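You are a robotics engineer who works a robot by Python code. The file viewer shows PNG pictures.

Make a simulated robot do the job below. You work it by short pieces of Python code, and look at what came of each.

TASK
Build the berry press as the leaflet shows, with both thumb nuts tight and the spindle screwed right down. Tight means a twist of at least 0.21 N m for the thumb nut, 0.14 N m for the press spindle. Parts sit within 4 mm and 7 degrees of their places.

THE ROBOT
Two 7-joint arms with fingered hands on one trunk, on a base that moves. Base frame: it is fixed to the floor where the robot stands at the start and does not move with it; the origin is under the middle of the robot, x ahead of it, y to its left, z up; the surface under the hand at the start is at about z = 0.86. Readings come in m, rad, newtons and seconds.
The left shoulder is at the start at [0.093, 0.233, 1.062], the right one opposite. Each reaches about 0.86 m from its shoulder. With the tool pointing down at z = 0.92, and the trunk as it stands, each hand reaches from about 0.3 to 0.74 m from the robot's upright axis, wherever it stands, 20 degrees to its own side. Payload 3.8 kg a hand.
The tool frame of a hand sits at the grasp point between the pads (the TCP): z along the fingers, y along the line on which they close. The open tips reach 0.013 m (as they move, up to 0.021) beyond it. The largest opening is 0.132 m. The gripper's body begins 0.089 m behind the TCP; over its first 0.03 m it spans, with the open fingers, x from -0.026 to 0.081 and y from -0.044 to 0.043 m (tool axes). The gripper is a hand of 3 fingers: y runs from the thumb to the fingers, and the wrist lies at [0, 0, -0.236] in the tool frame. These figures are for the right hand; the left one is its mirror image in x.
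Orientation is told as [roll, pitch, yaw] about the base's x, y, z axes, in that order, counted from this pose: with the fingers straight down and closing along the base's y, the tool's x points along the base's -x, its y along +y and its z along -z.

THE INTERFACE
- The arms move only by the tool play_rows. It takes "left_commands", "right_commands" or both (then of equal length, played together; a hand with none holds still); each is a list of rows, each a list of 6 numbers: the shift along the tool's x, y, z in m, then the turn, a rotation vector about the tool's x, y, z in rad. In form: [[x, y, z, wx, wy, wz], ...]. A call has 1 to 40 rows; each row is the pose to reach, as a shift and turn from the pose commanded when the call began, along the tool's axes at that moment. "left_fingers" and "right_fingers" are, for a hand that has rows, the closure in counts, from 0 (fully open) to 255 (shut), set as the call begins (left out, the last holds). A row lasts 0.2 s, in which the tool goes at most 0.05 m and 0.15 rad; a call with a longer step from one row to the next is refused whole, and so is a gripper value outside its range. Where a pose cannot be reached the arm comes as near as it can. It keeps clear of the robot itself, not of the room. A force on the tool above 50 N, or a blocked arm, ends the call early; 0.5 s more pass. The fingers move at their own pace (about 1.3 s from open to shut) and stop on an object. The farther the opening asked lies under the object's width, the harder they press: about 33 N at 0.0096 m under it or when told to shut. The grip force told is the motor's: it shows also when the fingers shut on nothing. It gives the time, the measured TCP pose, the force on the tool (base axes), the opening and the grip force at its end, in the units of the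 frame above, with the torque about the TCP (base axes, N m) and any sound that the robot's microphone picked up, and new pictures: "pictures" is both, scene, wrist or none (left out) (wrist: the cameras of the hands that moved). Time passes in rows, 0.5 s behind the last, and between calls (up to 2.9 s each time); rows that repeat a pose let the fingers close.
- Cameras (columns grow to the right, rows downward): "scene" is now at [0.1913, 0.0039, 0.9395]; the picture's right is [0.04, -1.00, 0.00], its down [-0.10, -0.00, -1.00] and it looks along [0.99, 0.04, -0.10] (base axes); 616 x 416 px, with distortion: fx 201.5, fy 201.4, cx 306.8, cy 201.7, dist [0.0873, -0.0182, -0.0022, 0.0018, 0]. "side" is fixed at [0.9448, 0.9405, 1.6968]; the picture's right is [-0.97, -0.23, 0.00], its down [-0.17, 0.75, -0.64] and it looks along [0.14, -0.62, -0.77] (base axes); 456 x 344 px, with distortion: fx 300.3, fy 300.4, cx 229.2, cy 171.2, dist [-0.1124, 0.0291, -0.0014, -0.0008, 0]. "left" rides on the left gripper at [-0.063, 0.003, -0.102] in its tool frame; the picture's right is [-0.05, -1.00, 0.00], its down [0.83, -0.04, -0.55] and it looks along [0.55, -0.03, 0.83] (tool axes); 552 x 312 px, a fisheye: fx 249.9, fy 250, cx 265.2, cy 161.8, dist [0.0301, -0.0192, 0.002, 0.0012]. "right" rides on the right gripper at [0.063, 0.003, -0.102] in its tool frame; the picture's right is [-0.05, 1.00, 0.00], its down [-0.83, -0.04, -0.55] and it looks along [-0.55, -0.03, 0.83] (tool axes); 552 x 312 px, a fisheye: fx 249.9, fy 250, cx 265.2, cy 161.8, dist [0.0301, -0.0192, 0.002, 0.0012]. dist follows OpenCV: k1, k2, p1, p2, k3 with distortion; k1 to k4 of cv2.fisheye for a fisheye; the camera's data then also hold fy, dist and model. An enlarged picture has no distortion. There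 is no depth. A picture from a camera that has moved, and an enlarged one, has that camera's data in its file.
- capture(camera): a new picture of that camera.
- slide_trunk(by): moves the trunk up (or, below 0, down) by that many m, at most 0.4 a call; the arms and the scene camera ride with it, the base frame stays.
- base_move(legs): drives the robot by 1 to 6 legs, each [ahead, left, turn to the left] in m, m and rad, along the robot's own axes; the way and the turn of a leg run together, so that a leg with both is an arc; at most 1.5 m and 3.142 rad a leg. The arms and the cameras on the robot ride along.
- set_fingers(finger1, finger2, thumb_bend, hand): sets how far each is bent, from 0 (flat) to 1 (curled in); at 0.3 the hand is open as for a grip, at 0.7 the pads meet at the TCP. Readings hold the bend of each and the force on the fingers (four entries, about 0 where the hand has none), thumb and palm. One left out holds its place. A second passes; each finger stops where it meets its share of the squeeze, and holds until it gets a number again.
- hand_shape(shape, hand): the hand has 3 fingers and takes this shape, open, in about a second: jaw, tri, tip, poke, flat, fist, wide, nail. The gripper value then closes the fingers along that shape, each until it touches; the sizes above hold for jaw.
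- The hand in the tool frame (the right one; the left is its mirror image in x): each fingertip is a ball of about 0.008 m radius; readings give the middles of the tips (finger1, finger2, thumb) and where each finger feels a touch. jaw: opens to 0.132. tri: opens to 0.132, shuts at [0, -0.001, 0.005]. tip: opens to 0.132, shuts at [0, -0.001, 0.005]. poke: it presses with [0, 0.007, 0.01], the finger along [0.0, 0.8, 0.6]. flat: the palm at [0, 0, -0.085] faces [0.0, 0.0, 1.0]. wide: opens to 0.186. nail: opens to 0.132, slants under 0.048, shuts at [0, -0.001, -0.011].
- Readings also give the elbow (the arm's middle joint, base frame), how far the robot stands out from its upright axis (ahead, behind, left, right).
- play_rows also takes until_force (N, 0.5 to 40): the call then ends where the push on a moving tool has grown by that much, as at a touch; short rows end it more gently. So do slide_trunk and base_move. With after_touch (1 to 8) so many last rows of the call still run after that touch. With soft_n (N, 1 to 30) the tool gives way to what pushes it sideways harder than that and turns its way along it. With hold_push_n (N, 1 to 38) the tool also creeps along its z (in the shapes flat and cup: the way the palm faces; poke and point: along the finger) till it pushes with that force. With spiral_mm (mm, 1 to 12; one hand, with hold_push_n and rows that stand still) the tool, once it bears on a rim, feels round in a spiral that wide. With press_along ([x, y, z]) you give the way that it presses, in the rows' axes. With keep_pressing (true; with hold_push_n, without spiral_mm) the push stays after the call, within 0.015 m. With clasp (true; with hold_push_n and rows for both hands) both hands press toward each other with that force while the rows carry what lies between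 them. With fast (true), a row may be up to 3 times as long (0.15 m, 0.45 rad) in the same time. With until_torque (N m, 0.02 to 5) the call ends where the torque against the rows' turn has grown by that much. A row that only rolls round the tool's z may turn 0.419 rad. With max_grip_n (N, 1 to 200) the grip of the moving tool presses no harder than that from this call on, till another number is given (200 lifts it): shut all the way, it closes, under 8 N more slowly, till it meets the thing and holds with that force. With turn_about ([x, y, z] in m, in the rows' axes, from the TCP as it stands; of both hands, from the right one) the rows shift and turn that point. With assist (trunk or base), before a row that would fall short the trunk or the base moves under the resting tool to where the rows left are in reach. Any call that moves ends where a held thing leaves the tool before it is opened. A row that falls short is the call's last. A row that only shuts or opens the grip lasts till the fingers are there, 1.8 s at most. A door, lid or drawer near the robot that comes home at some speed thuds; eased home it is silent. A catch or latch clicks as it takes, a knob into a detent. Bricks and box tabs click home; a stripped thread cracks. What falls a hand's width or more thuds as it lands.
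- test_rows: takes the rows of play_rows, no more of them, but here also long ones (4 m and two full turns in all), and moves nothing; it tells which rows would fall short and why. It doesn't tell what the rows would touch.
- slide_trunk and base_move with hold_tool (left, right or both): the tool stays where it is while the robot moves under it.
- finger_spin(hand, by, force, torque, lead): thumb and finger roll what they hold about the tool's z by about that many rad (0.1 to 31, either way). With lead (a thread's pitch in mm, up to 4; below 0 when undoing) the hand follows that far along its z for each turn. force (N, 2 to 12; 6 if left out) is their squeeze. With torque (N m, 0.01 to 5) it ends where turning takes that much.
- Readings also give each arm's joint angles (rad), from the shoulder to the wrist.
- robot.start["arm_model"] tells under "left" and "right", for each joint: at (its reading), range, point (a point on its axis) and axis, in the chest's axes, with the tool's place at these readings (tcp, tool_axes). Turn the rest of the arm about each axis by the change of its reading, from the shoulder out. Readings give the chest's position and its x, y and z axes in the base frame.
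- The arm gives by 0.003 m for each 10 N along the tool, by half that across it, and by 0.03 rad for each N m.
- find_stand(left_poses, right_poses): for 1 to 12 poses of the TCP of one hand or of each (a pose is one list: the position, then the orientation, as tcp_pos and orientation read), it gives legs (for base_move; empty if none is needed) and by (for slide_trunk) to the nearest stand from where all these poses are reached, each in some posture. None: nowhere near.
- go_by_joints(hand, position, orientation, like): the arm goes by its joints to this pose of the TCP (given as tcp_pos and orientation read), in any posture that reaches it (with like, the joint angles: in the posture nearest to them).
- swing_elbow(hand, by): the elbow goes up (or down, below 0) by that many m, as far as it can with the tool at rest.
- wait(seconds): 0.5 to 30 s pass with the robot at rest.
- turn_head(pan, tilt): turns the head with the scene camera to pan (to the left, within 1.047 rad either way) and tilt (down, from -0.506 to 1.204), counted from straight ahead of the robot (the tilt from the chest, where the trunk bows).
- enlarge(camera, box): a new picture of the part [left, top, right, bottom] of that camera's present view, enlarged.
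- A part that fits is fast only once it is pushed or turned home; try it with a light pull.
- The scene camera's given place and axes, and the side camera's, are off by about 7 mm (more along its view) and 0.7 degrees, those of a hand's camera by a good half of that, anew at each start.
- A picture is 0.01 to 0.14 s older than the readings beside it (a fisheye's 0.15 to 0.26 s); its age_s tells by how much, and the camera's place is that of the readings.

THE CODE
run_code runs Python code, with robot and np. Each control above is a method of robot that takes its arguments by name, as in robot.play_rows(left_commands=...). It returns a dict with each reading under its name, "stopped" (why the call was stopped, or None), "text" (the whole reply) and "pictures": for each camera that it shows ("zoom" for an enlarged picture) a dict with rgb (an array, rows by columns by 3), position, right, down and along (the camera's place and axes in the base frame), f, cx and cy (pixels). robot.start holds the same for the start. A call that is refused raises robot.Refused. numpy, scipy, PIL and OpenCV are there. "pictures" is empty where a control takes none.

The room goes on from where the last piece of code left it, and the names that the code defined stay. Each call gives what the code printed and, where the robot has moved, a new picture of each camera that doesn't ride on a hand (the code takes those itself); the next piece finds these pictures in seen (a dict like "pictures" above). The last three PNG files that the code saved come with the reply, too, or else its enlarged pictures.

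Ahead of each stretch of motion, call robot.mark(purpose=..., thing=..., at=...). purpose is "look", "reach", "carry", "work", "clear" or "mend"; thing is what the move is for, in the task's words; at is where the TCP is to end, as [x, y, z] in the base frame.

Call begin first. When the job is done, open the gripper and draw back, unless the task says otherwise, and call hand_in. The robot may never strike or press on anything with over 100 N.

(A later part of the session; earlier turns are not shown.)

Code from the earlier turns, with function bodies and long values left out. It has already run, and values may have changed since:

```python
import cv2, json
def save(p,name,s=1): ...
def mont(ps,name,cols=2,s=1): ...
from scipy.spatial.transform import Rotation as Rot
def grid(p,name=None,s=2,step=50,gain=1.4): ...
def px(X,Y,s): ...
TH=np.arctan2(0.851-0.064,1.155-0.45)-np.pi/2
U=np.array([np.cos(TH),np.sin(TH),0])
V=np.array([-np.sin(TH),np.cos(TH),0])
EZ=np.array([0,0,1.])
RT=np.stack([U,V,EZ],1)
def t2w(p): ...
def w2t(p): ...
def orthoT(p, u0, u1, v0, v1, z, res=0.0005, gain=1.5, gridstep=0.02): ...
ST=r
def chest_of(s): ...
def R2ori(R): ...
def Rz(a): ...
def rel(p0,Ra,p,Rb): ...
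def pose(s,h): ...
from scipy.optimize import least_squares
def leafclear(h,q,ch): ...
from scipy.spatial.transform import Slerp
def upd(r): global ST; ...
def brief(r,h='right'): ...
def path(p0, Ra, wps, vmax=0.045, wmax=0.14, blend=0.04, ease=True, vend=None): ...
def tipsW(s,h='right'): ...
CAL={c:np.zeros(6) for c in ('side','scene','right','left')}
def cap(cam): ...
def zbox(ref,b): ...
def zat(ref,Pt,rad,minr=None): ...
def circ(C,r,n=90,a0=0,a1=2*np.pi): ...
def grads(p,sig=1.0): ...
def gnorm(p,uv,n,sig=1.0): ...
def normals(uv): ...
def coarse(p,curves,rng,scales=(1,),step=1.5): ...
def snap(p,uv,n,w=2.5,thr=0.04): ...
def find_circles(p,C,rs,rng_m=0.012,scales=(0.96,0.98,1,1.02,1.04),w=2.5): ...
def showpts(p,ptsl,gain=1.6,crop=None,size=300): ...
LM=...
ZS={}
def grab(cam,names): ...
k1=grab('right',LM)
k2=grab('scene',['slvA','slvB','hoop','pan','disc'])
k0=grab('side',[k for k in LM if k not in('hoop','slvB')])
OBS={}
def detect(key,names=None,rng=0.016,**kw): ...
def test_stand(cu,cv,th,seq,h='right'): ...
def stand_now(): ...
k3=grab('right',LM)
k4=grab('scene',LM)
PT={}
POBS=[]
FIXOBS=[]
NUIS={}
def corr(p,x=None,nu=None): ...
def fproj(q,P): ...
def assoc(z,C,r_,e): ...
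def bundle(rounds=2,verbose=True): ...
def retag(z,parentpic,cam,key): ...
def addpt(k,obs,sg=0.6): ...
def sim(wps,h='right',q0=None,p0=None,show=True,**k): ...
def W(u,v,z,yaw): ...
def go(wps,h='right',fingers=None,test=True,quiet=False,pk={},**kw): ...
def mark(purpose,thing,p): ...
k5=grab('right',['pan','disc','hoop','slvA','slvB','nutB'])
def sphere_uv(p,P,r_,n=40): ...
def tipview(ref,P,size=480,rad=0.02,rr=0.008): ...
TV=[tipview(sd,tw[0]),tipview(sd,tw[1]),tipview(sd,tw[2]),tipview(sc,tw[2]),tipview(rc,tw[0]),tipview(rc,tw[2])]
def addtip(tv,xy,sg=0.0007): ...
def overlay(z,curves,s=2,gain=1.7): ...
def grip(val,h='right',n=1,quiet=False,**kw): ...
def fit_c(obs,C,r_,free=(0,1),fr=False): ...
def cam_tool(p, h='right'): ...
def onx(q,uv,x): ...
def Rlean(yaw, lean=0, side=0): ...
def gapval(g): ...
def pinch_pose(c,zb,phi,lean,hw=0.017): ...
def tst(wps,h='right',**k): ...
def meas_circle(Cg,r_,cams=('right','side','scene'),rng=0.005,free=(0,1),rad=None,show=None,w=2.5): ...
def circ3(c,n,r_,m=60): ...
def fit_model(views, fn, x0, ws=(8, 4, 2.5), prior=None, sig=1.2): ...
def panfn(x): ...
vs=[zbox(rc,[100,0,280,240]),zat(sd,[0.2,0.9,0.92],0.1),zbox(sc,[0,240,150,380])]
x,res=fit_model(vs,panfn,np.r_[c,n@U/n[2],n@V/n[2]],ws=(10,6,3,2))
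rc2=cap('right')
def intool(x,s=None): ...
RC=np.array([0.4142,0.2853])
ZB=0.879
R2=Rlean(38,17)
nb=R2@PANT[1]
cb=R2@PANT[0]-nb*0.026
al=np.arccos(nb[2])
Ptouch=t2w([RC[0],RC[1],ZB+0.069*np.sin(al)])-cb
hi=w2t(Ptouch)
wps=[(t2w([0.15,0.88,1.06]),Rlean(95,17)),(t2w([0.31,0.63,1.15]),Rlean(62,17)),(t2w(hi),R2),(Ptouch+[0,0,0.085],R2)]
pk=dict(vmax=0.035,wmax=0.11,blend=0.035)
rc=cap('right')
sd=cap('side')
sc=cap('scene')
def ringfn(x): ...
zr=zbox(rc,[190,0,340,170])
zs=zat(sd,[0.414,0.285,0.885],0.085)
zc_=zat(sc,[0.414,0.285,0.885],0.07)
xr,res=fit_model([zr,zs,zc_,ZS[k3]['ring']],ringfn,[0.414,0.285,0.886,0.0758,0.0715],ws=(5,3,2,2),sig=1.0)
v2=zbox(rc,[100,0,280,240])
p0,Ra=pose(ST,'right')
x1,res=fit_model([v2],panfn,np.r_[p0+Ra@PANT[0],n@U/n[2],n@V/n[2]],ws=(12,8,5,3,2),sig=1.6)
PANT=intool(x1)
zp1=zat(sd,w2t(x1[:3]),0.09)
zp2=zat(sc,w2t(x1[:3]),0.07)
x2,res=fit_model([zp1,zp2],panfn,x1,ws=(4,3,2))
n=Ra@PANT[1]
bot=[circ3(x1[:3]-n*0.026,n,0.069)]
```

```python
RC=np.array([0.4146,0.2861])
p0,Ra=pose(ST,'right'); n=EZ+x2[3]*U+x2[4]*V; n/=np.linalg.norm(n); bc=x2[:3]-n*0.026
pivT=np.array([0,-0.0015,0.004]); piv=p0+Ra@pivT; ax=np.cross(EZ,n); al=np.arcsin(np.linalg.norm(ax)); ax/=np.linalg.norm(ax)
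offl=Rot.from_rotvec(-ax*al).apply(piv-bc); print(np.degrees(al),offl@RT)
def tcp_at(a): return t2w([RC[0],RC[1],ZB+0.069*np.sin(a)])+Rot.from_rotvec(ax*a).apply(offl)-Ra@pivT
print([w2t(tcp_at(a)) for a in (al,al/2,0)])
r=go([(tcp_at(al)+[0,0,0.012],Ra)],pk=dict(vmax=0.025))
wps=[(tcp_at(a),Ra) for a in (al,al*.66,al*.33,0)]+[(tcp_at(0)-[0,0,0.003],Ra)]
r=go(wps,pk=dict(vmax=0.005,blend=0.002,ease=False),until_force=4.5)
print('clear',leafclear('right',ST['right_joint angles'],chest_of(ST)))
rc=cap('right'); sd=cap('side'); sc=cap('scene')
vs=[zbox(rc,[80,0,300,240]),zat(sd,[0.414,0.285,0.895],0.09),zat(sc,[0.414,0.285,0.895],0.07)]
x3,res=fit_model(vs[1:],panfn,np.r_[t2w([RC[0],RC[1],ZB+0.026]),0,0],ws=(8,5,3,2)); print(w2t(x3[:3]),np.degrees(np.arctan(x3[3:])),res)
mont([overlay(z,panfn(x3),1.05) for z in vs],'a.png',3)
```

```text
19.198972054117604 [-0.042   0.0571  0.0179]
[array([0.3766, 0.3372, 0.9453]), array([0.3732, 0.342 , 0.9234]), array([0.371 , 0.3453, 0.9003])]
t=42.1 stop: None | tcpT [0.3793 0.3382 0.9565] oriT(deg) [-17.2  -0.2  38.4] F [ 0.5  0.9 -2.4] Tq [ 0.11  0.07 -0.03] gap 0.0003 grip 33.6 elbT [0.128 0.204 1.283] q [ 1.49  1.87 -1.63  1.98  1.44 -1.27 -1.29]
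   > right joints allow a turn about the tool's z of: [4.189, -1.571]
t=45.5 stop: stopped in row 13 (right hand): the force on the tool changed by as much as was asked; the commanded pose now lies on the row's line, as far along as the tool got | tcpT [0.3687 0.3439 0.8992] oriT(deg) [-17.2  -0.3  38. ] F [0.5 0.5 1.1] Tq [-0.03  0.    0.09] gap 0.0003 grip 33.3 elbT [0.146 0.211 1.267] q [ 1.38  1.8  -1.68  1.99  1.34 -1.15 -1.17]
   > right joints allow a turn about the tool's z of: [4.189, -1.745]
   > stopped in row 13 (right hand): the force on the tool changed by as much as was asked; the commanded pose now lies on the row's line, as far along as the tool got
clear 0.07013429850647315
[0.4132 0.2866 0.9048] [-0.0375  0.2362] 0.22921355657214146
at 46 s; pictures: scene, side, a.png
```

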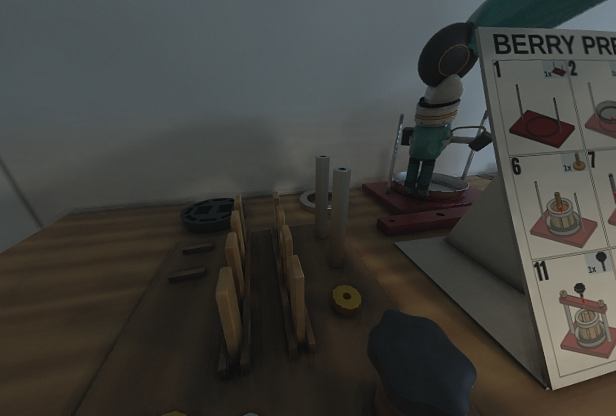

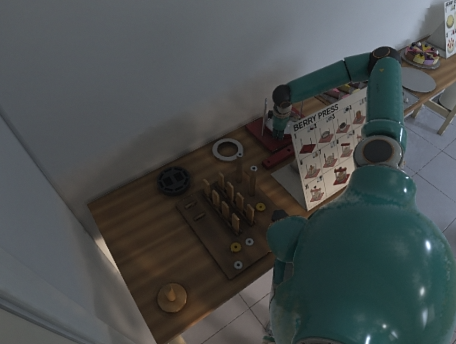

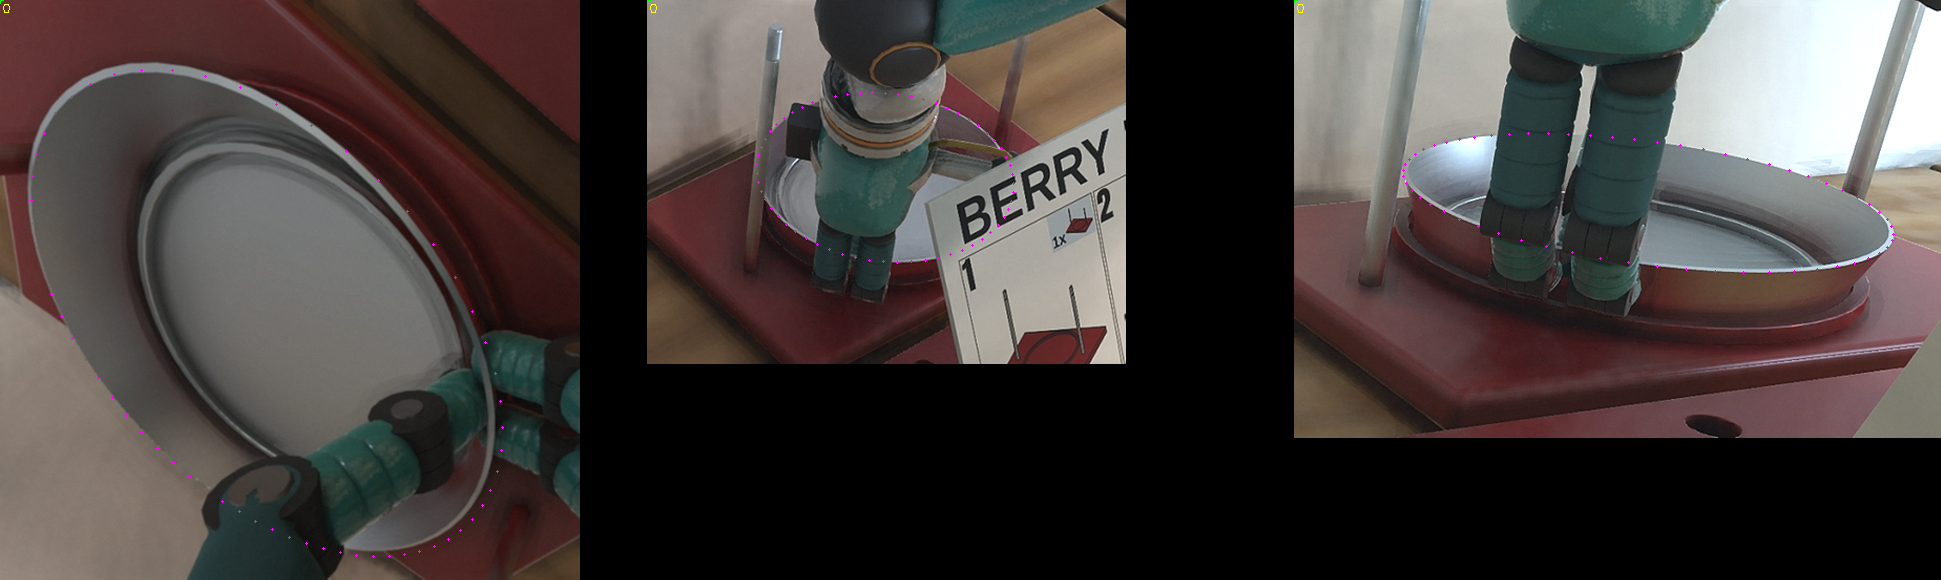

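```python
# mount of the hand camera in the tool frame, from earlier views
vv=[ZS[k1]['pan'],ZS[k3]['pan'],ZS[k5]['pan'],rc,zr,rc2]
mp=[];mr=[]
for z in vv:
    P_,R_=pose(z['st'],'right'); mp.append(R_.T@(z['pos0']-P_)); mr.append(R_.T@z['Rc'])
print(np.array(mp)); MP=np.median(mp,0); MR=Rot.from_matrix(np.array(mr)).mean().as_matrix(); print([round(Rot.from_matrix(MR.T@m).magnitude(),4) for m in mr])
for z in (ZS[k4]['pan'],TV[3]['z'],zp2,sc): print(z['key'],z['pos0'],z['Rc'][:,2])
zd=[ZS[k0]['disc'],ZS[k3]['disc'],ZS[k1]['disc']]
dc=LM['disc'][0]; print(dc)
mont([orthoT(corr(z),dc[0]-0.064,dc[0]+0.064,dc[1]-0.064,dc[1]+0.064,dc[2],0.0002,gain=2.6,gridstep=0) for z in zd],'a.png',3)
```

```text
[[ 0.062   0.003  -0.1043]
 [ 0.0622  0.0029 -0.1033]
 [ 0.0619  0.0035 -0.1044]
 [ 0.063   0.0025 -0.1034]
 [ 0.0632  0.0038 -0.1033]
 [ 0.0631  0.003  -0.1034]]
[0.001, 0.0011, 0.0018, 0.0004, 0.0022, 0.0013]
('scene', 19.4) [0.9144 0.5653 1.0723] [ 0.5083 -0.7586 -0.4077]
('scene', 22.9) [0.9144 0.5653 1.0725] [ 0.5081 -0.7587 -0.4077]
('scene', 40.6) [0.9144 0.5652 1.0738] [ 0.5081 -0.7586 -0.4079]
('scene', 45.5) [0.9143 0.5654 1.0737] [ 0.5082 -0.7587 -0.4077]
[0.4218 0.7797 0.8811]
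at 46 s; pictures: a.png
```

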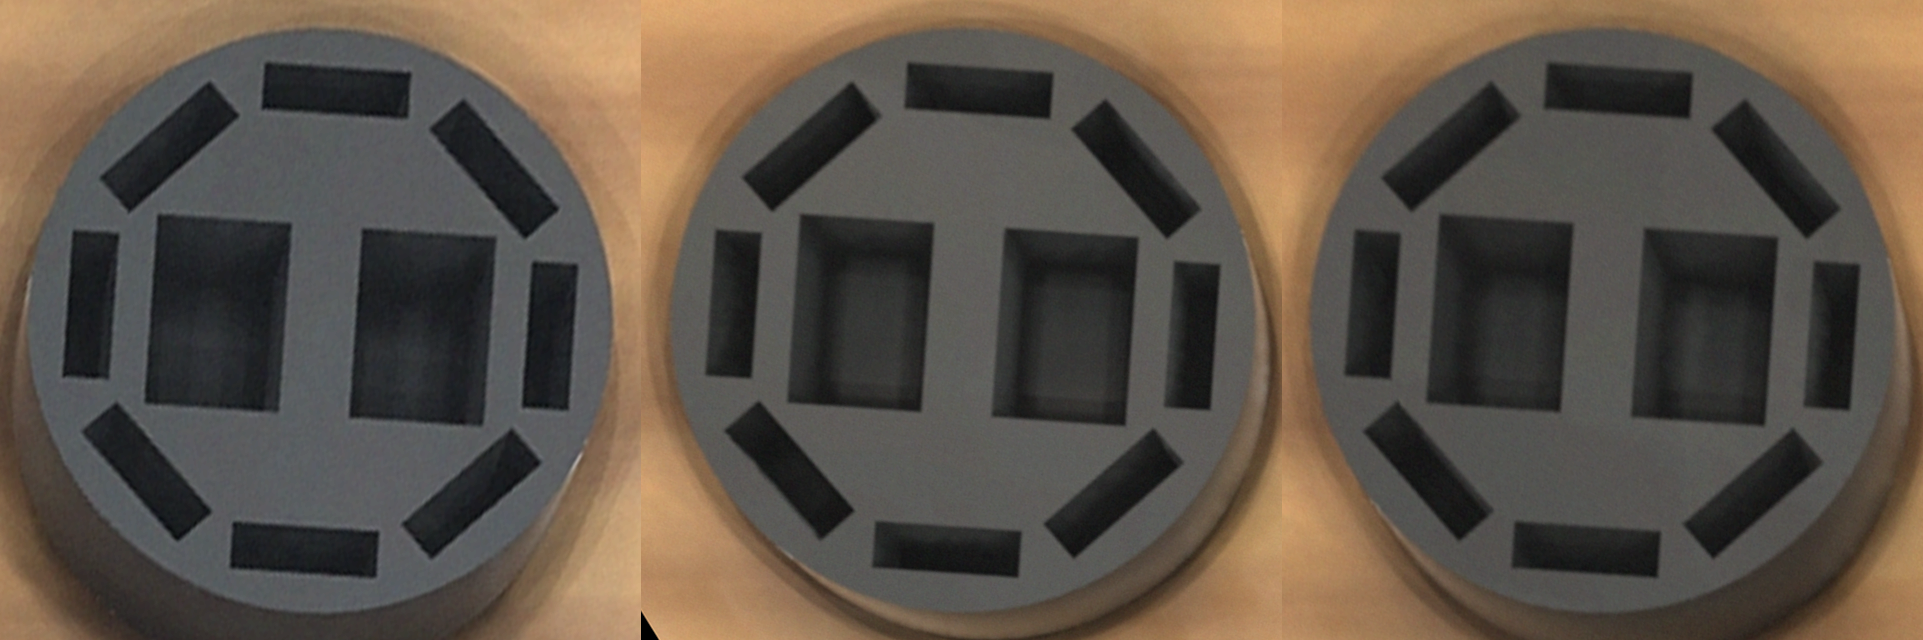

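```python
x4,res=fit_model([vs[0]],panfn,x3,ws=(10,6,3,2),sig=1.4); print('hand - ext',(x4[:3]-x3[:3])@RT,np.degrees(x4[3:]-x3[3:]))
class KF:
    def reset(s,r):
        s.p,s.R=pose(r,'right'); s.P=np.diag([.0009**2]*3+[.002**2]*3)
    def move(s,row):
        d=s.R@np.array(row[:3]); s.p=s.p+d; s.R=s.R@Rot.from_rotvec(row[3:]).as_matrix()
        F=np.eye(6); F[:3,3:]=-np.array([[0,-d[2],d[1]],[d[2],0,-d[0]],[-d[1],d[0],0]]); s.P=F@s.P@F.T+np.diag([.0001**2]*3+[.0003**2]*3)
    def update(s,r):
        p,R=pose(r,'right'); f=np.array(r['right_force']); zt=s.R[:,2]
        give=0.00015*f+0.00015*zt*(f@zt) if np.linalg.norm(f)>1.8 else np.zeros(3)
        y=np.r_[p-give-s.p,Rot.from_matrix(R@s.R.T).as_rotvec()]; s.y=y
        if np.linalg.norm(y[:3])>0.005 or np.linalg.norm(y[3:])>0.02: print('   KF reset',y); s.reset(r); s.p=s.p-give; return
        K=s.P@np.linalg.inv(s.P+np.diag([.0009**2]*3+[.002**2]*3)); dx=K@y
        s.p=s.p+dx[:3]; s.R=Rot.from_rotvec(dx[3:]).as_matrix()@s.R; s.P=(np.eye(6)-K)@s.P
kf=KF(); kf.reset(ST)
def play(rows,quiet=False,**kw):
    r=upd(robot.play_rows(right_commands=rows,**kw))
    creep=any(k in kw for k in ('hold_push_n','soft_n'))
    if r['stopped'] is None and not creep: kf.move(rows[-1])
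    else:
        pm,Rm=pose(r,'right'); Q=np.vstack([np.zeros(6),rows]); t=np.linspace(0,len(Q)-1,len(Q)*20); Q=np.stack([np.interp(t,np.arange(len(Q)),Q[:,k]) for k in range(6)],1)
        m=np.array(rel(kf.p,kf.R,pm,Rm)); k=(np.linalg.norm(Q[:,:3]-m[:3],axis=1)**2+0.01*np.linalg.norm(Q[:,3:]-m[3:],axis=1)**2).argmin()
        dv=kf.R@(Q[min(k+3,len(Q)-1),:3]-Q[max(k-3,0),:3]); kf.move(Q[k])
        if creep: kf.P[:3,:3]+=np.outer(kf.R[:,2],kf.R[:,2])*0.01**2+(np.eye(3)*0.003**2 if ('spiral_mm' in kw or 'soft_n' in kw) else 0)
        elif np.linalg.norm(dv)>1e-9: dv/=np.linalg.norm(dv); kf.P[:3,:3]+=np.outer(dv,dv)*0.002**2
    kf.update(r)
    if not quiet: brief(r); print('   cmdT',w2t(kf.p),'innov mm',(kf.y[:3]@RT*1000).round(1),'mrad',(kf.y[3:]@RT*1000).round(1))
    return r
def rows_of(h,wps,**k):
    p0,Ra=(kf.p,kf.R) if h=='right' else pose(ST,h); return [[float(x) for x in rel(p0,Ra,p,R)] for p,R in path(p0,Ra,wps,**k)]
def go(wps,fingers=None,test=True,quiet=False,pk={},**kw):
    rows=rows_of('right',wps,**pk)
    if test:
        tx=robot.test_rows(right_commands=rows)['text'].split('\n')[0]
        if 'every row' not in tx: raise RuntimeError(tx)
    if fingers is not None: kw['right_fingers']=int(fingers)
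    return play(rows,quiet,**kw)
def grip(val,n=1,quiet=False,**kw):
    r=play([[0.0]*6]*n,True,right_fingers=int(val),**kw)
    if not quiet: print('grip: stop',r['stopped'],'gap',r['right_finger_gap'],'N',r['right_gripper_force'],'tips',r['right_fingertips'],'ff',r['right_finger forces'],'bend',r['right_bend'],'F',np.round(np.array(r['right_force'])@RT,1))
    return r
def brief(r,h='right'):
    p,R=pose(r,h); o=R2ori(Rz(-TH)@R)
    print('t=%.1f'%r['time'],'tcp',w2t(p),'ori',np.degrees(o).round(1),'F',np.round(np.array(r[h+'_force'])@RT,1),'Tq',np.round(np.array(r[h+'_ft_torque'])@RT,2),'gap',r[h+'_finger_gap'],'grip',r[h+'_gripper_force'],'elb z %.3f'%r[h+'_elbow'][2],'q7 %.2f'%r[h+'_joint angles'][6],'leaf %.3f'%leafclear(h,r[h+'_joint angles'],chest_of(r)))
    known=('time','left','right_','right joints','trunk travel','robot x','stands out','chest ','head pan')
    for l in r['text'].split('\n'):
        if not l.startswith(known) or 'sound' in l: print('   >',l)
mark('clear','juice pan',[0.35,0.37,1.08])
r=grip(gapval(0.012))
p0,Ra=kf.p.copy(),kf.R.copy()
DY=-3.8; dvec=np.array([-np.sin(np.radians(DY)),np.cos(np.radians(DY))]); dg=dc[:2]+dvec*0.0252
r=go([(p0-Ra[:,2]*0.03,Ra),(p0-Ra[:,2]*0.06+[0,0,0.06],Ra)],pk=dict(vmax=0.04))
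mark('reach','slotted disc',[dg[0],dg[1],0.88])
wps=[(t2w([0.335,0.40,1.09]),Rlean(30,12)),W(0.39,0.66,1.08,5),W(dg[0],dg[1],0.99,DY),W(dg[0],dg[1],0.915,DY)]
sim(wps); r=go(wps,fingers=gapval(0.075)); print(r['right_fingertips'])
rc=cap('right'); save(grid(rc,s=2),'a.png')
```

```text
hand - ext [ 0.0002 -0.0025 -0.001 ] [ 0.2101 -0.12  ]
grip: stop None gap 0.013 N 0.0 tips [[0.0121, 0.0132, 0.0046], [-0.0116, 0.0141, 0.0053], [0.0002, -0.0147, 0.0045]] ff [0.1, 0.0, 0.0, 0.1, 0.0, 0.1] bend [0.67, 0.67, 0.66] F [1.4 0.1 0.7]
t=48.1 tcp [0.3569 0.3595 1.0176] ori [-16.8  -0.2  38. ] F [ 0.1 -0.2 -0.1] Tq [0.01 0.02 0.01] gap 0.013 grip 0.0 elb z 1.292 q7 -1.27 leaf 0.123
   cmdT [0.3571 0.3585 1.0173] innov mm [-0.2  1.4  0.5] mrad [4.6 5.5 1. ]
sim: min clear 0.090 end clear 0.090 maxerr 0.0001 elbow z 1.192 [ 1.61  0.57 -1.46  0.85  1.7  -1.42 -0.44]
t=51.5 tcp [0.4233 0.8052 0.9139] ori [ 0.1  0.  -3.6] F [-0.2 -0.3  0.1] Tq [0.   0.03 0.02] gap 0.0759 grip 0.0 elb z 1.192 q7 -0.44 leaf 0.092
   cmdT [0.4232 0.805  0.9147] innov mm [-0.2  0.3 -1.1] mrad [ 1.  -0.1  2.8]
[[0.0121, 0.0444, 0.0055], [-0.0125, 0.0451, 0.0067], [0.0002, -0.0471, 0.0047]]
at 52 s; pictures: scene, side, a.png
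```

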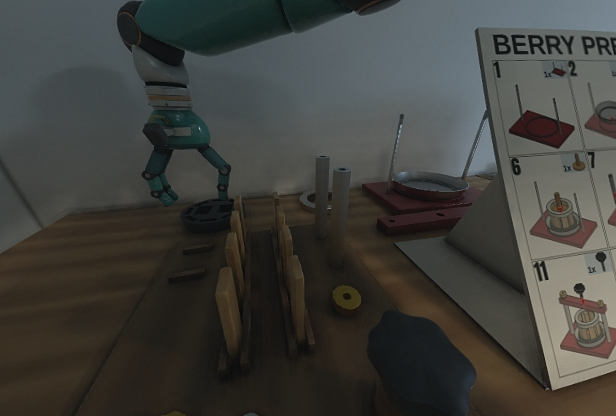

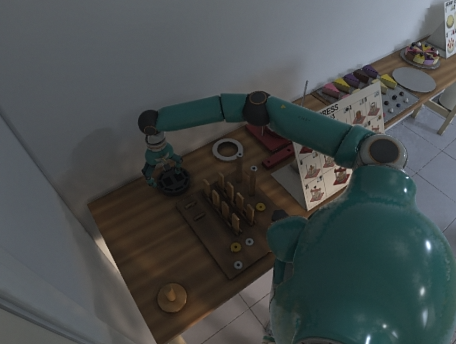

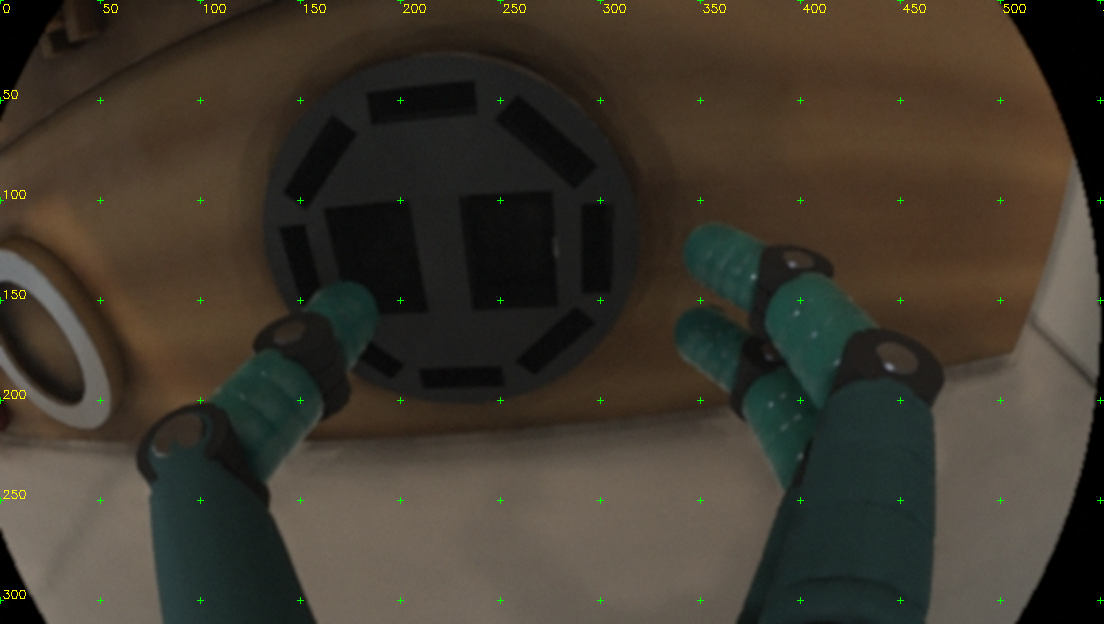

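```python
def rect(c,ang,a,b,z,n=(6,3)):
    # centre c (table), half-length a across the direction ang, half-width b along it; points skip the corners
    e=np.array([np.cos(ang),np.sin(ang)]); t=np.array([-e[1],e[0]]); out=[]
    for (d,l,o,k) in ((t,a,e*b,n[0]),(-e,b,t*a,n[1]),(-t,a,-e*b,n[0]),(e,b,-t*a,n[1])):
        for s in np.linspace(-1,1,k+2)[1:-1]: out.append((np.r_[c+o+d*l*s,z],np.r_[d,0]))
    return out
def fit_edges(views,fn,x0,ws=(6,3,2),sig=1.1,prior=None,info=False,thr=0.04):
    # fn(x)-> (points Nx3 world, tangents Nx3 world)
    x=np.array(x0,float)
    for w in ws:
        A=[]; P,Tg=fn(x)
        for z in views:
            q=corr(z); s=np.linalg.norm(P.mean(0)-q['position'])/z['f']*1000
            uv=fproj(q,P); tt=fproj(q,P+Tg*1e-4)-uv; n=np.c_[tt[:,1],-tt[:,0]]; n/=np.linalg.norm(n,axis=1,keepdims=True)
            t=np.arange(-w,w+.01,0.25); g=gnorm(z,uv[:,None]+t[None,:,None]*n[:,None],n[:,None],sig); k=g.argmax(1)
            e=uv+t[k][:,None]*n; Hh,Ww=z['rgb'].shape[:2]
            ok=(k>0)&(k<len(t)-1)&(g.max(1)>thr)&(e[:,0]>2)&(e[:,0]<Ww-3)&(e[:,1]>2)&(e[:,1]<Hh-3)
            A.append((q,ok,e[ok],n[ok],s))
        sm=np.mean([a[4] for a in A])
        def f(x):
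            P=fn(x)[0]; o=[((fproj(q,P[ok])-e)*n).sum(1)*s for q,ok,e,n,s in A]
            if prior is not None: o.append((x-np.array(x0))/np.array(prior)*0.2)
            return np.concatenate(o)
        o=least_squares(f,x,loss='cauchy',f_scale=max(0.15,w*sm/3),x_scale=0.001); x=o.x
    return x,round(float(np.median(np.abs(o.fun))),3),len(o.fun)
def disc_edges(c,yaw,z,rim=True,pockets=True):
    c=np.array(c[:2]); E=[]
    for k in range(8):
        a=yaw+k*np.pi/4; E+=rect(c+0.046*np.array([np.cos(a),np.sin(a)]),a,0.0147,0.00465,z)
    if pockets:
        for sg in (1,-1):
            a=yaw+sg*np.pi/2; E+=rect(c+0.0205*np.array([np.cos(a),np.sin(a)]),a,0.0188,0.0134,z,(6,5))
    if rim:
        for t in np.linspace(0,2*np.pi,36,endpoint=False): E.append((np.r_[c+0.0585*np.array([np.cos(t),np.sin(t)]),z],np.array([-np.sin(t),np.cos(t),0])))
    return t2w(np.array([e[0] for e in E])),np.array([e[1] for e in E])@RT.T
sd=cap('side'); sc=cap('scene')
zr=zat(rc,dc,0.062); zc_=zat(sc,[dc[0],dc[1]+0.02,0.94],0.085)
fn=lambda x: disc_edges(x[:2],x[3],x[2])
x0=np.r_[dc,np.radians(DY)]
print('old views',fit_edges(zd+[ZS[k2]['disc'],ZS[k4]['disc']],fn,x0,ws=(3,2,2)))
xh=fit_edges([zr],fn,x0,ws=(10,6,3,2)); print('hand',xh)
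print('cam in tool (reading)',pose(ST,'right')[1].T@(rc['pos0']-pose(ST,'right')[0]),'(filter)',kf.R.T@(rc['pos0']-kf.p))
tw=tipsW(ST); TV=[tipview(sc,tw[0],320),tipview(sc,tw[2],320),tipview(sd,tw[0],320),tipview(rc,tw[0],320),tipview(rc,tw[1],320),tipview(rc,tw[2],320)]
mont(TV,'a.png',6); mont([overlay(zr,[fn(xh[0])[0]],1.5),overlay(zc_,[tw,[kf.p]],1.7)],'b.png',2)
```

```text
old views (array([ 0.422 ,  0.7796,  0.8811, -0.0689]), 0.108, 1079)
hand (array([ 0.422 ,  0.7784,  0.8777, -0.0688]), 0.068, 209)
cam in tool (reading) [ 0.0622  0.0025 -0.1029] (filter) [ 0.0622  0.0025 -0.1021]
at 52 s; pictures: a.png
```

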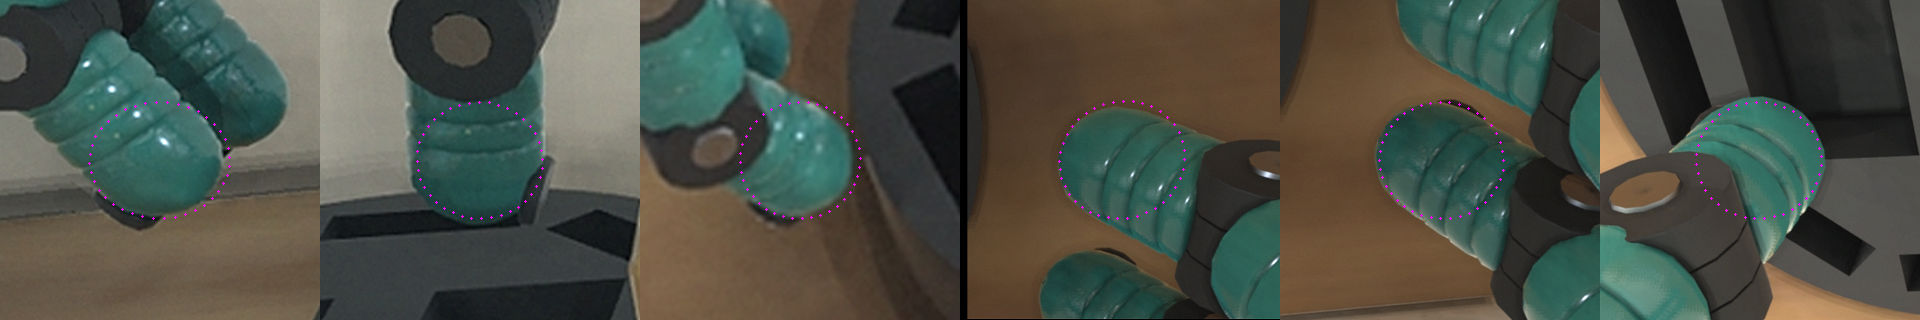

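```python
print(rc.get('age_s'),zr.get('age_s'),rc['pos0'],zr['pos0'])
r=upd(robot.wait(seconds=0.5)); kf.update(r); brief(r)
rcb=cap('right'); zrb=zat(rcb,dc,0.062); print(rcb['pos0'],zrb['pos0'],zrb.get('age_s'))
print('hand',fit_edges([zrb],fn,x0,ws=(10,6,3,2)))
```

```text
0.189 0.189 [1.2606 0.4274 1.0168] [1.2606 0.4274 1.0168]
t=52.0 tcp [0.4233 0.8052 0.9142] ori [ 0.1  0.  -3.6] F [-0.5  0.5  0.2] Tq [-0.01  0.   -0.01] gap 0.0759 grip 0.0 elb z 1.192 q7 -0.44 leaf 0.092
[1.2605 0.4274 1.0172] [1.2605 0.4274 1.0172] 0.168
hand (array([ 0.4221,  0.7788,  0.8811, -0.0686]), 0.067, 213)
at 52 s; pictures: scene, side, 267_zoom.png
```

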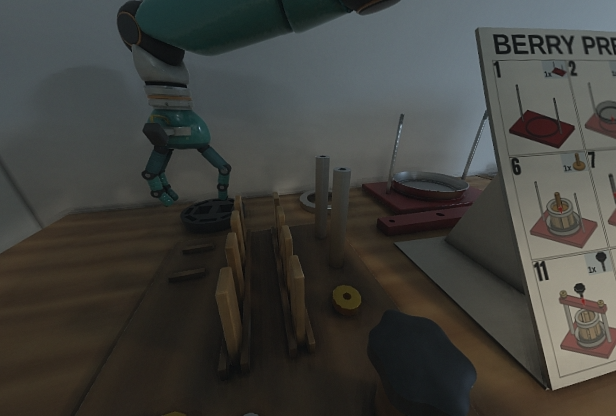

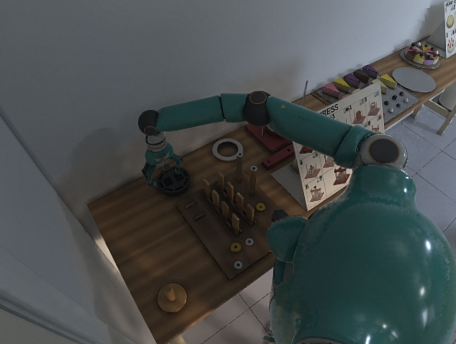

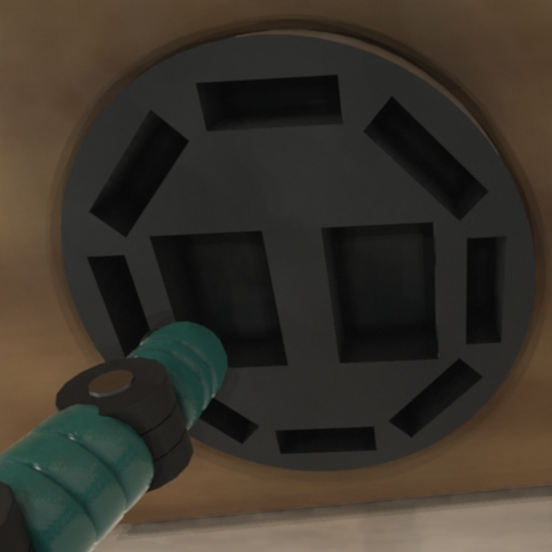

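```python
import inspect
NSIG={('right',22.9):0.002,('right',29.8):0.002}
def bundle(rounds=2,verbose=True):
    cams=['side','scene','right']
    for rd in range(rounds):
        obs=[(key,k,z,j,e[::2] if len(e)>40 else e)+assoc(z,LM[k][0],LM[k][1][j],e[::2] if len(e)>40 else e) for (key,k),(z,es) in OBS.items() for j,e in enumerate(es) if len(e)>=8]
        keys=sorted({o[0] for o in obs}|{o[0]['key'] for o in POBS}|{o[0]['key'] for o in FIXOBS}); keys=[k for k in keys if k[0]!='side']
        lms=sorted({o[1] for o in obs}); pts=sorted({o[1] for o in POBS})
        x0=[];idx={}
        def add(n,v): idx[n]=slice(len(x0),len(x0)+len(v)); x0.extend(v)
        for c in cams: add(c,CAL[c])
        for k in keys: add(k,NUIS.get(k,np.zeros(6)))
        for k in lms: add(('C',k),LM[k][0]); add(('r',k),LM[k][1])
        for k in pts: add(('P',k),PT[k])
        x0=np.array(x0,float)
        def view(x,z): return corr(z,x[idx[z['cam']]],x[idx[z['key']]] if z['key'] in idx else np.zeros(6))
        blocks=[]
        def cols(*ns): return np.concatenate([np.arange(len(x0))[idx[n]] for n in ns if n in idx])
        for key,k,z,j,e,d,n in obs:
            sc_=np.linalg.norm(t2w(LM[k][0])-z['pos0'])/z['f']; sig=np.hypot(0.6,0.00018/sc_)*np.sqrt(len(e)/6)
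            blocks.append(((key,k,j),cols(z['cam'],key,('C',k),('r',k)),sig,sc_,np.sqrt(6/len(e)),lambda x,z=z,k=k,j=j,e=e,d=d,n=n:((fproj(view(x,z),t2w(x[idx[('C',k)]]+x[idx[('r',k)]][j]*d))-e)*n).sum(1)))
        for z,k,uv,sg in POBS:
            sc_=np.linalg.norm(t2w(PT[k])-z['pos0'])/z['f']
            blocks.append(((z['key'],k,0),cols(z['cam'],z['key'],('P',k)),np.hypot(sg,0.0002/sc_),sc_,2,lambda x,z=z,k=k,uv=uv:(fproj(view(x,z),t2w(x[idx[('P',k)]])[None])[0]-uv)))
        for z,P,uv,sg in FIXOBS:
            sc_=np.linalg.norm(P-z['pos0'])/z['f']
            blocks.append(((z['key'],'fix',0),cols(z['cam'],z['key']),sg/sc_,sc_,2,lambda x,z=z,P=P,uv=uv:(fproj(view(x,z) if z['cam']!='right' else corr(z,x[idx['right']],np.zeros(6)),P[None])[0]-uv)))
        pri=np.zeros(len(x0)); mu=x0.copy()
        for c in cams: pri[idx[c]]=1/np.array([.005,.005,.008,.009,.009,.009])*(1.7 if c=='right' else 1); mu[idx[c]]=0
        for k in keys: pri[idx[k]]=1/np.array([NSIG.get(k,.0005 if k[0]=='right' else .0003)]*3+[.0015 if k[0]=='right' else .001]*3); mu[idx[k]]=0
        pri[pri==0]=1/0.05
        x=x0.copy()
        for it in range(6):
            Hh=np.diag(pri**2); g=pri**2*(x-mu)
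            for nm,cl,sig,sc_,c_,f in blocks:
                r0=f(x); J=np.zeros((len(r0),len(cl)))
                for a,i in enumerate(cl):
                    x[i]+=1e-6; J[:,a]=(f(x)-r0)/1e-6; x[i]-=1e-6
                w=1/sig**2/(1+(r0/sig/(c_*(1.2 if it+rd>1 else 8)))**2)
                Hh[np.ix_(cl,cl)]+=J.T@(J*w[:,None]); g[cl]+=J.T@(w*r0)
            x=x-np.linalg.solve(Hh,g)
        sd_=np.sqrt(np.diag(np.linalg.inv(Hh)))
        for c in cams: CAL[c]=x[idx[c]].copy()
        for k in keys: NUIS[k]=x[idx[k]].copy()
        for k in lms: LM[k]=(x[idx[('C',k)]].copy(),list(x[idx[('r',k)]]))
        for k in pts: PT[k]=x[idx[('P',k)]].copy()
    print({c:(CAL[c]*1000).round(1).tolist() for c in cams})
    if verbose:
        for k in lms: print(k,LM[k][0],np.round(LM[k][1],4),end='; ')
        for k in pts: print(k,PT[k],end='; ')
        print('\nnuis',{k:(NUIS[k]*1000).round(1).tolist() for k in keys if k[0]=='right'})
for tv,xy in zip(TV,[(155,155),(157,163),(154,158),(158,166),(158,160),(160,156)]): addtip(tv,xy,0.0006)
LM['pan3']=(w2t(x3[:3]),[0.0771]); OBS.pop((k3,'ring')); LM.pop('ring')
ka=grab('right',['disc','hoop']); kb=grab('scene',['disc','pan3','barC','barL','slvA','slvB','nutB']); grab('side',['pan3'])
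ims=detect(ka,rng=0.002,scales=(1,))+detect(kb,rng=0.002,scales=(1,))+detect(k0,['pan3'],rng=0.002,scales=(1,))
mont(ims,'a.png',5)
bundle()
def path(p0,Ra,wps,vmax=0.045,wmax=0.14,blend=0.04,ease=True,settle=False):
    P=[np.asarray(p0,float)]+[np.asarray(w[0],float) for w in wps]; Rs=[Ra]+[w[1] for w in wps]
    seg=[max(np.linalg.norm(P[i+1]-P[i])/vmax,Rot.from_matrix(Rs[i].T@Rs[i+1]).magnitude()/wmax,1e-6) for i in range(len(P)-1)]
    S=np.r_[0,np.cumsum(seg)]; sl=Slerp(S,Rot.from_matrix(np.array(Rs))); P=np.array(P)
    def pos(s):
        q=np.array([np.interp(s,S,P[:,k]) for k in range(3)])
        for i in range(1,len(P)-1):
            va=(P[i]-P[i-1])/seg[i-1]; vb=(P[i+1]-P[i])/seg[i]
            b=min(blend/max(np.linalg.norm(va),np.linalg.norm(vb),1e-6),seg[i-1]/2,seg[i]/2)
            if abs(s-S[i])<b: q=q+(vb-va)*(b-abs(s-S[i]))**2/(4*b)
        return q
    Tt=S[-1]
    if ease:
        n=max(2,int(np.ceil(Tt+0.9)))
        while True:
            w=np.ones(n); w[0]=0.6; w[-1]=0.3
            if n>3: w[-2]=0.75
            if Tt/w.sum()<=1.0: break
            n+=1
    else: n=max(1,int(np.ceil(Tt))); w=np.ones(n)
    if settle: w=np.r_[w,0.015]
    ss=np.minimum(np.cumsum(w)/w.sum()*Tt,Tt)
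    return [(pos(s),sl(s).as_matrix()) for s in ss]
xd=fit_edges([zrb],fn,x0,ws=(6,3,2))[0]; print('disc (hand)',xd)
```

```text
{'side': [-2.5, 2.0, -3.5, -1.8, -3.6, 2.5], 'scene': [0.4, 6.1, 5.5, -4.7, -15.2, -1.6], 'right': [0.9, -3.6, 4.7, 5.0, -4.9, 1.7]}
barC [0.2935 0.3577 0.8808] [0.0067]; barL [0.2925 0.4577 0.8808] [0.005]; disc [0.4216 0.7793 0.8815] [0.0584]; hoop [0.4355 0.5398 0.8758] [0.0574 0.0408]; nutA [0.0892 0.7524 0.8853] [0.0147 0.0042]; nutB [0.1563 0.6056 0.8854] [0.0147 0.0043]; pan [0.2586 0.9565 0.8863] [0.077]; pan2 [0.1994 0.9055 0.8869] [0.077]; pan3 [0.4114 0.2868 0.9054] [0.0768]; slvA [0.2208 0.5919 1.0054] [0.01   0.0046]; slvB [0.2908 0.5925 1.0054] [0.0099 0.0047]; washA [0.0444 0.776  0.8731] [0.0119 0.0045]; washB [0.0836 0.7056 0.873 ] [0.0118 0.0045]; lf_TL [0.2119 0.4789 1.1268]; lf_TR [0.2034 0.0589 1.1254]; rodL [0.4151 0.3866 1.0539]; rodLb [0.4176 0.3832 0.8788]; rodR [0.4136 0.1851 1.0534]; rodRb [0.4136 0.1843 0.8795]; 
nuis {('right', 16.1): [-0.3, -0.7, 0.9, 1.9, -0.4, 0.9], ('right', 19.4): [0.6, 0.4, -0.5, -0.3, 0.2, 0.9], ('right', 22.9): [-0.8, 0.4, -1.1, -0.0, 0.7, -1.0], ('right', 29.8): [0.5, 1.0, -0.0, -0.1, 0.2, 0.1], ('right', 51.5): [0.0, 0.0, 0.0, 0.0, 0.0, 0.0], ('right', 52.0): [0.3, -0.0, -0.1, -0.7, 0.3, 0.2]}
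disc (hand) [ 0.4218  0.7792  0.8813 -0.0696]
at 52 s; pictures: a.png
```

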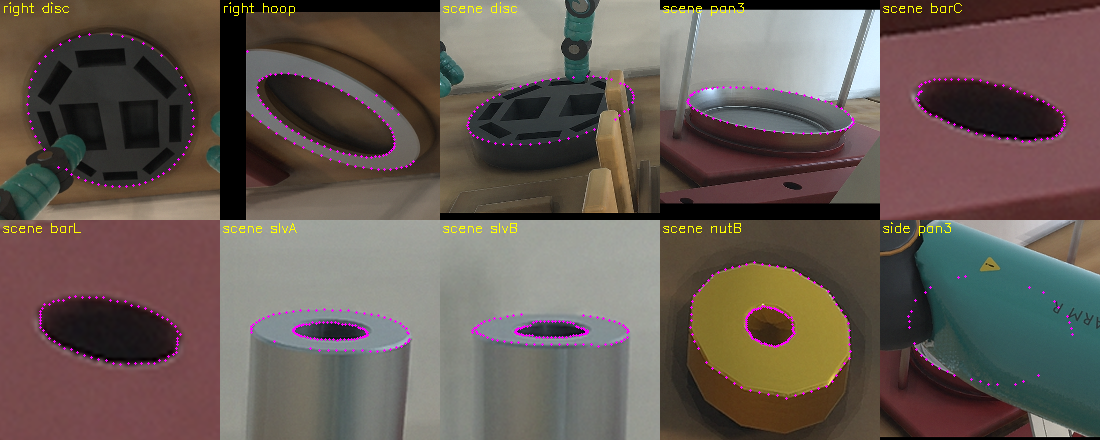

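```python
OBS.pop((k0,'pan3'))
DY=np.degrees(xd[3]); dvec=np.array([-np.sin(xd[3]),np.cos(xd[3])]); dg=xd[:2]+dvec*0.0263
r=go([W(dg[0],dg[1],0.8820,DY)],pk=dict(vmax=0.02),until_force=5)
if r['stopped'] is None:
    r=grip(gapval(0.052),max_grip_n=25)
    if r['right_gripper_force']>10 and 0.058<r['right_finger_gap']<0.068:
        mark('carry','slotted disc',[0.414,0.312,0.903])
        r=go([W(dg[0],dg[1],0.93,DY)],pk=dict(vmax=0.03,settle=True)); print(r['right_fingertips'],r['right_finger forces'])
rc=cap('right'); save(grid(rc,s=2),'a.png')
```

```text
t=53.7 tcp [0.4236 0.8052 0.883 ] ori [ 0.2  0.  -3.6] F [-0.3  0.9 -0.5] Tq [ 0.02  0.02 -0.01] gap 0.0759 grip 0.0 elb z 1.177 q7 -0.46 leaf 0.086
   cmdT [0.4234 0.8055 0.8823] innov mm [ 0.  -0.3  1. ] mrad [ 3.  -0.2  7.1]
grip: stop None gap 0.0579 N 22.5 tips [[0.0115, 0.0374, 0.0051], [-0.0114, 0.0376, 0.0054], [-0.0003, -0.0369, 0.0049]] ff [11.4, 11.5, 0.0, 0.0, 22.9, 0.0] bend [0.52, 0.52, 0.53] F [ 0.3 -1.1  0.3]
at 55 s; pictures: scene, side, a.png
```

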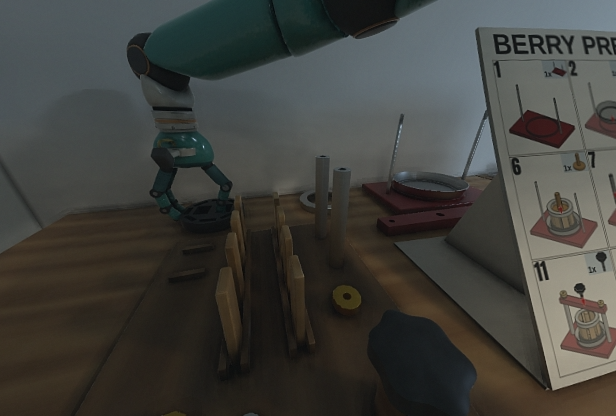

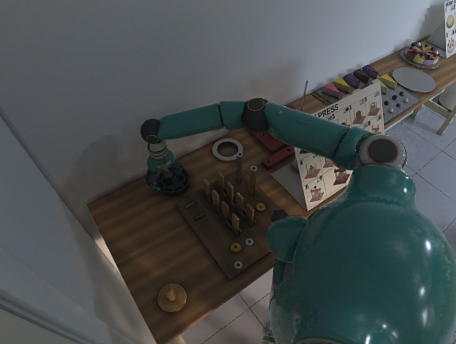

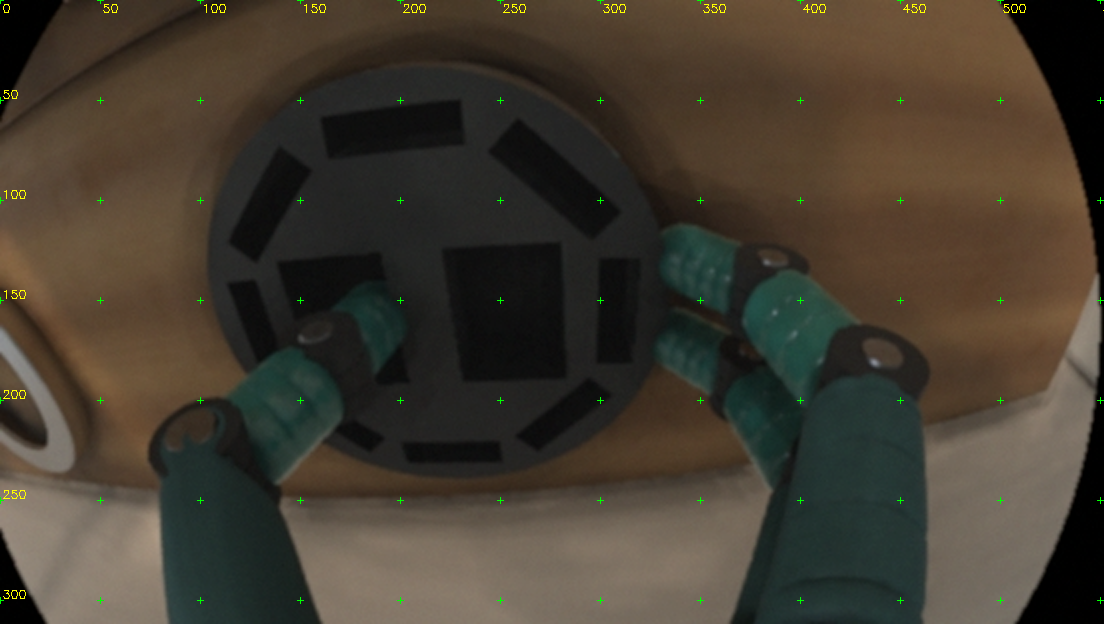

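```python
mark('carry','slotted disc',[0.414,0.312,0.903])
r=go([W(dg[0],dg[1],0.925,DY)],pk=dict(vmax=0.03)); print(r['right_fingertips'],r['right_finger forces'])
def hand_edges(views,local,x0,**k):
    # local: (points, tangents) in the part frame; x = part pose in the table frame: u,v,z,yaw,tilt about u,tilt about v
    def fn(x):
        R=RT@Rot.from_rotvec([x[4],x[5],0]).as_matrix()@Rz(x[3]); return t2w(x[:3])+local[0]@R.T,local[1]@R.T
    return fit_edges(views,fn,x0,**k),fn
def part_pose(x): return t2w(x[:3]),RT@Rot.from_rotvec([x[4],x[5],0]).as_matrix()@Rz(x[3])
def pose2x(p,R):
    Rl=RT.T@R; n=Rl[:,2]; ax=np.cross(EZ,n); s=np.linalg.norm(ax); rv=ax/max(s,1e-9)*np.arcsin(s); Ry=Rot.from_rotvec(-rv).as_matrix()@Rl
    return np.r_[w2t(p),np.arctan2(Ry[1,0],Ry[0,0]),rv[:2]]
def tcp_of(view):
    # TCP pose implied by a hand picture's camera pose
    R=view['Rc']@MR.T; return view['pos0']-R@MP,R
e_=disc_edges([0,0],0,0); DISC=(w2t(e_[0]),e_[1]@RT)
rc=cap('right'); z_=zat(rc,[xd[0],xd[1],0.924],0.062)
(xx,res,n_),fn=hand_edges([z_],DISC,[xd[0],xd[1],0.924,xd[3],0,0],ws=(14,8,4,2),sig=1.4); print(xx[:3],np.degrees(xx[3:]),res,n_)
pt,Rt_=tcp_of(z_); pp,Rp=part_pose(xx); HELD=(Rt_.T@(pp-pt),Rt_.T@Rp); print(HELD[0])
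save(overlay(z_,[fn(xx)[0]],1.3),'a.png')
```

```text
t=56.2 tcp [0.4246 0.8044 0.9263] ori [ 0.   0.1 -4. ] F [-0.1  0.6 -1.6] Tq [ 0.03 -0.02 -0.01] gap 0.0578 grip 20.9 elb z 1.199 q7 -0.44 leaf 0.095
   cmdT [0.4238 0.8053 0.9252] innov mm [ 1.1 -1.1  1.3] mrad [ 0.1  1.  -0.9]
[[0.0115, 0.0374, 0.0051], [-0.0114, 0.0376, 0.0054], [0.001, -0.0377, 0.0045]] [10.5, 11.0, 0.0, 0.1, 21.5, 0.1]
[0.4207 0.7797 0.9251] [-4.4581 -0.1731  0.2555] 0.066 196
[-0.0002 -0.0256  0.001 ]
at 56 s; pictures: scene, side, a.png
```

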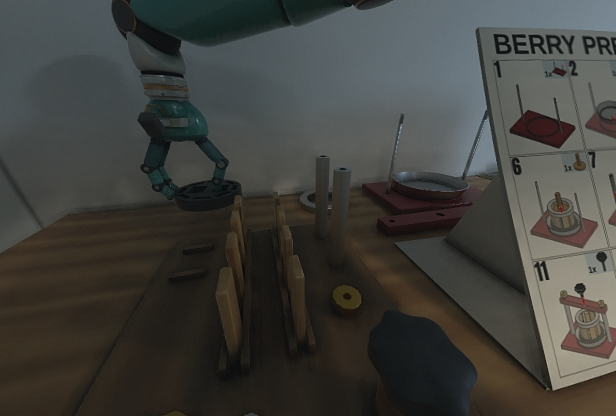

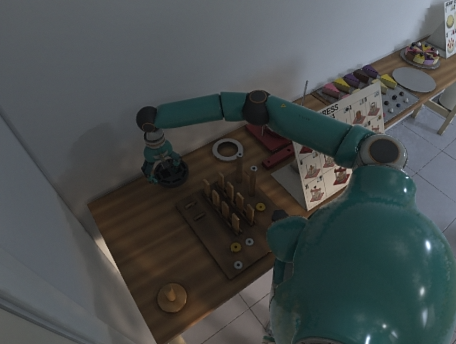

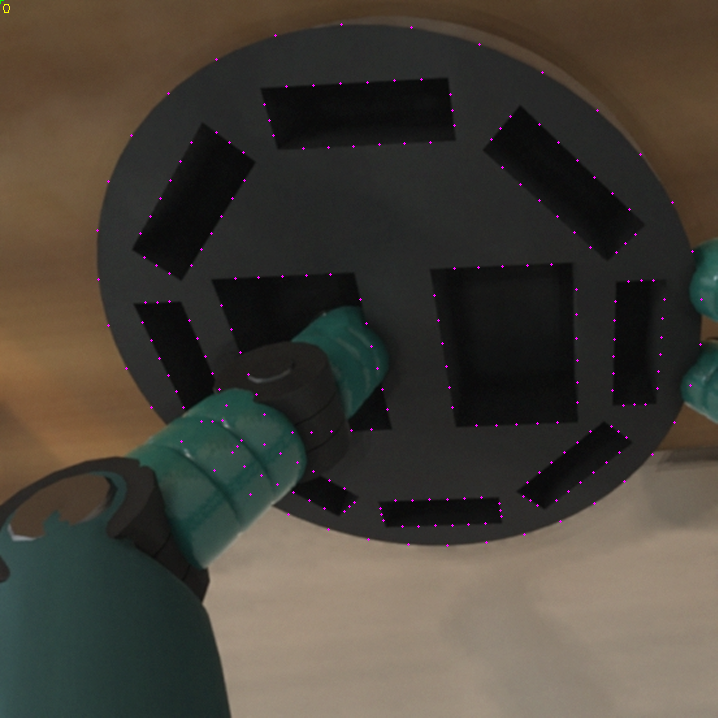

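```python
sc=cap('scene'); zc_=zat(sc,w2t(kf.p+[0,0,0.06]),0.085); qs=cam_tool(zc_)
g=grid(zc_,s=2,gain=1.8,step=1000)['rgb']
for y in np.arange(-0.08,0.0801,0.02):
    for z in np.arange(-0.14,0.0101,0.02):
        uv=fproj(qs,np.array([[0.012 if y>0 else 0,y,z]]))[0]; c=(int(uv[0]*2+.5),int(uv[1]*2+.5)); cv2.drawMarker(g,c,(255,0,255),cv2.MARKER_CROSS,7,1)
        if abs(z+0.14)<1e-6: cv2.putText(g,'%.2f'%y,(c[0]-15,c[1]-6),0,0.45,(255,255,0),1)
        if abs(y-0.08)<1e-6: cv2.putText(g,'%.2f'%z,(c[0]-50,c[1]),0,0.45,(255,255,0),1)
save({'rgb':g},'a.png')
qt=cam_tool(rc); print('f PIP',onx(qt,px(882,351,2),0.023),'thumb PIP',onx(qt,px(190,428,2),0.011))
```

```text
f PIP [[ 0.023   0.0564 -0.0453]] thumb PIP [[ 0.011  -0.0609 -0.0443]]
at 56 s; pictures: a.png
```

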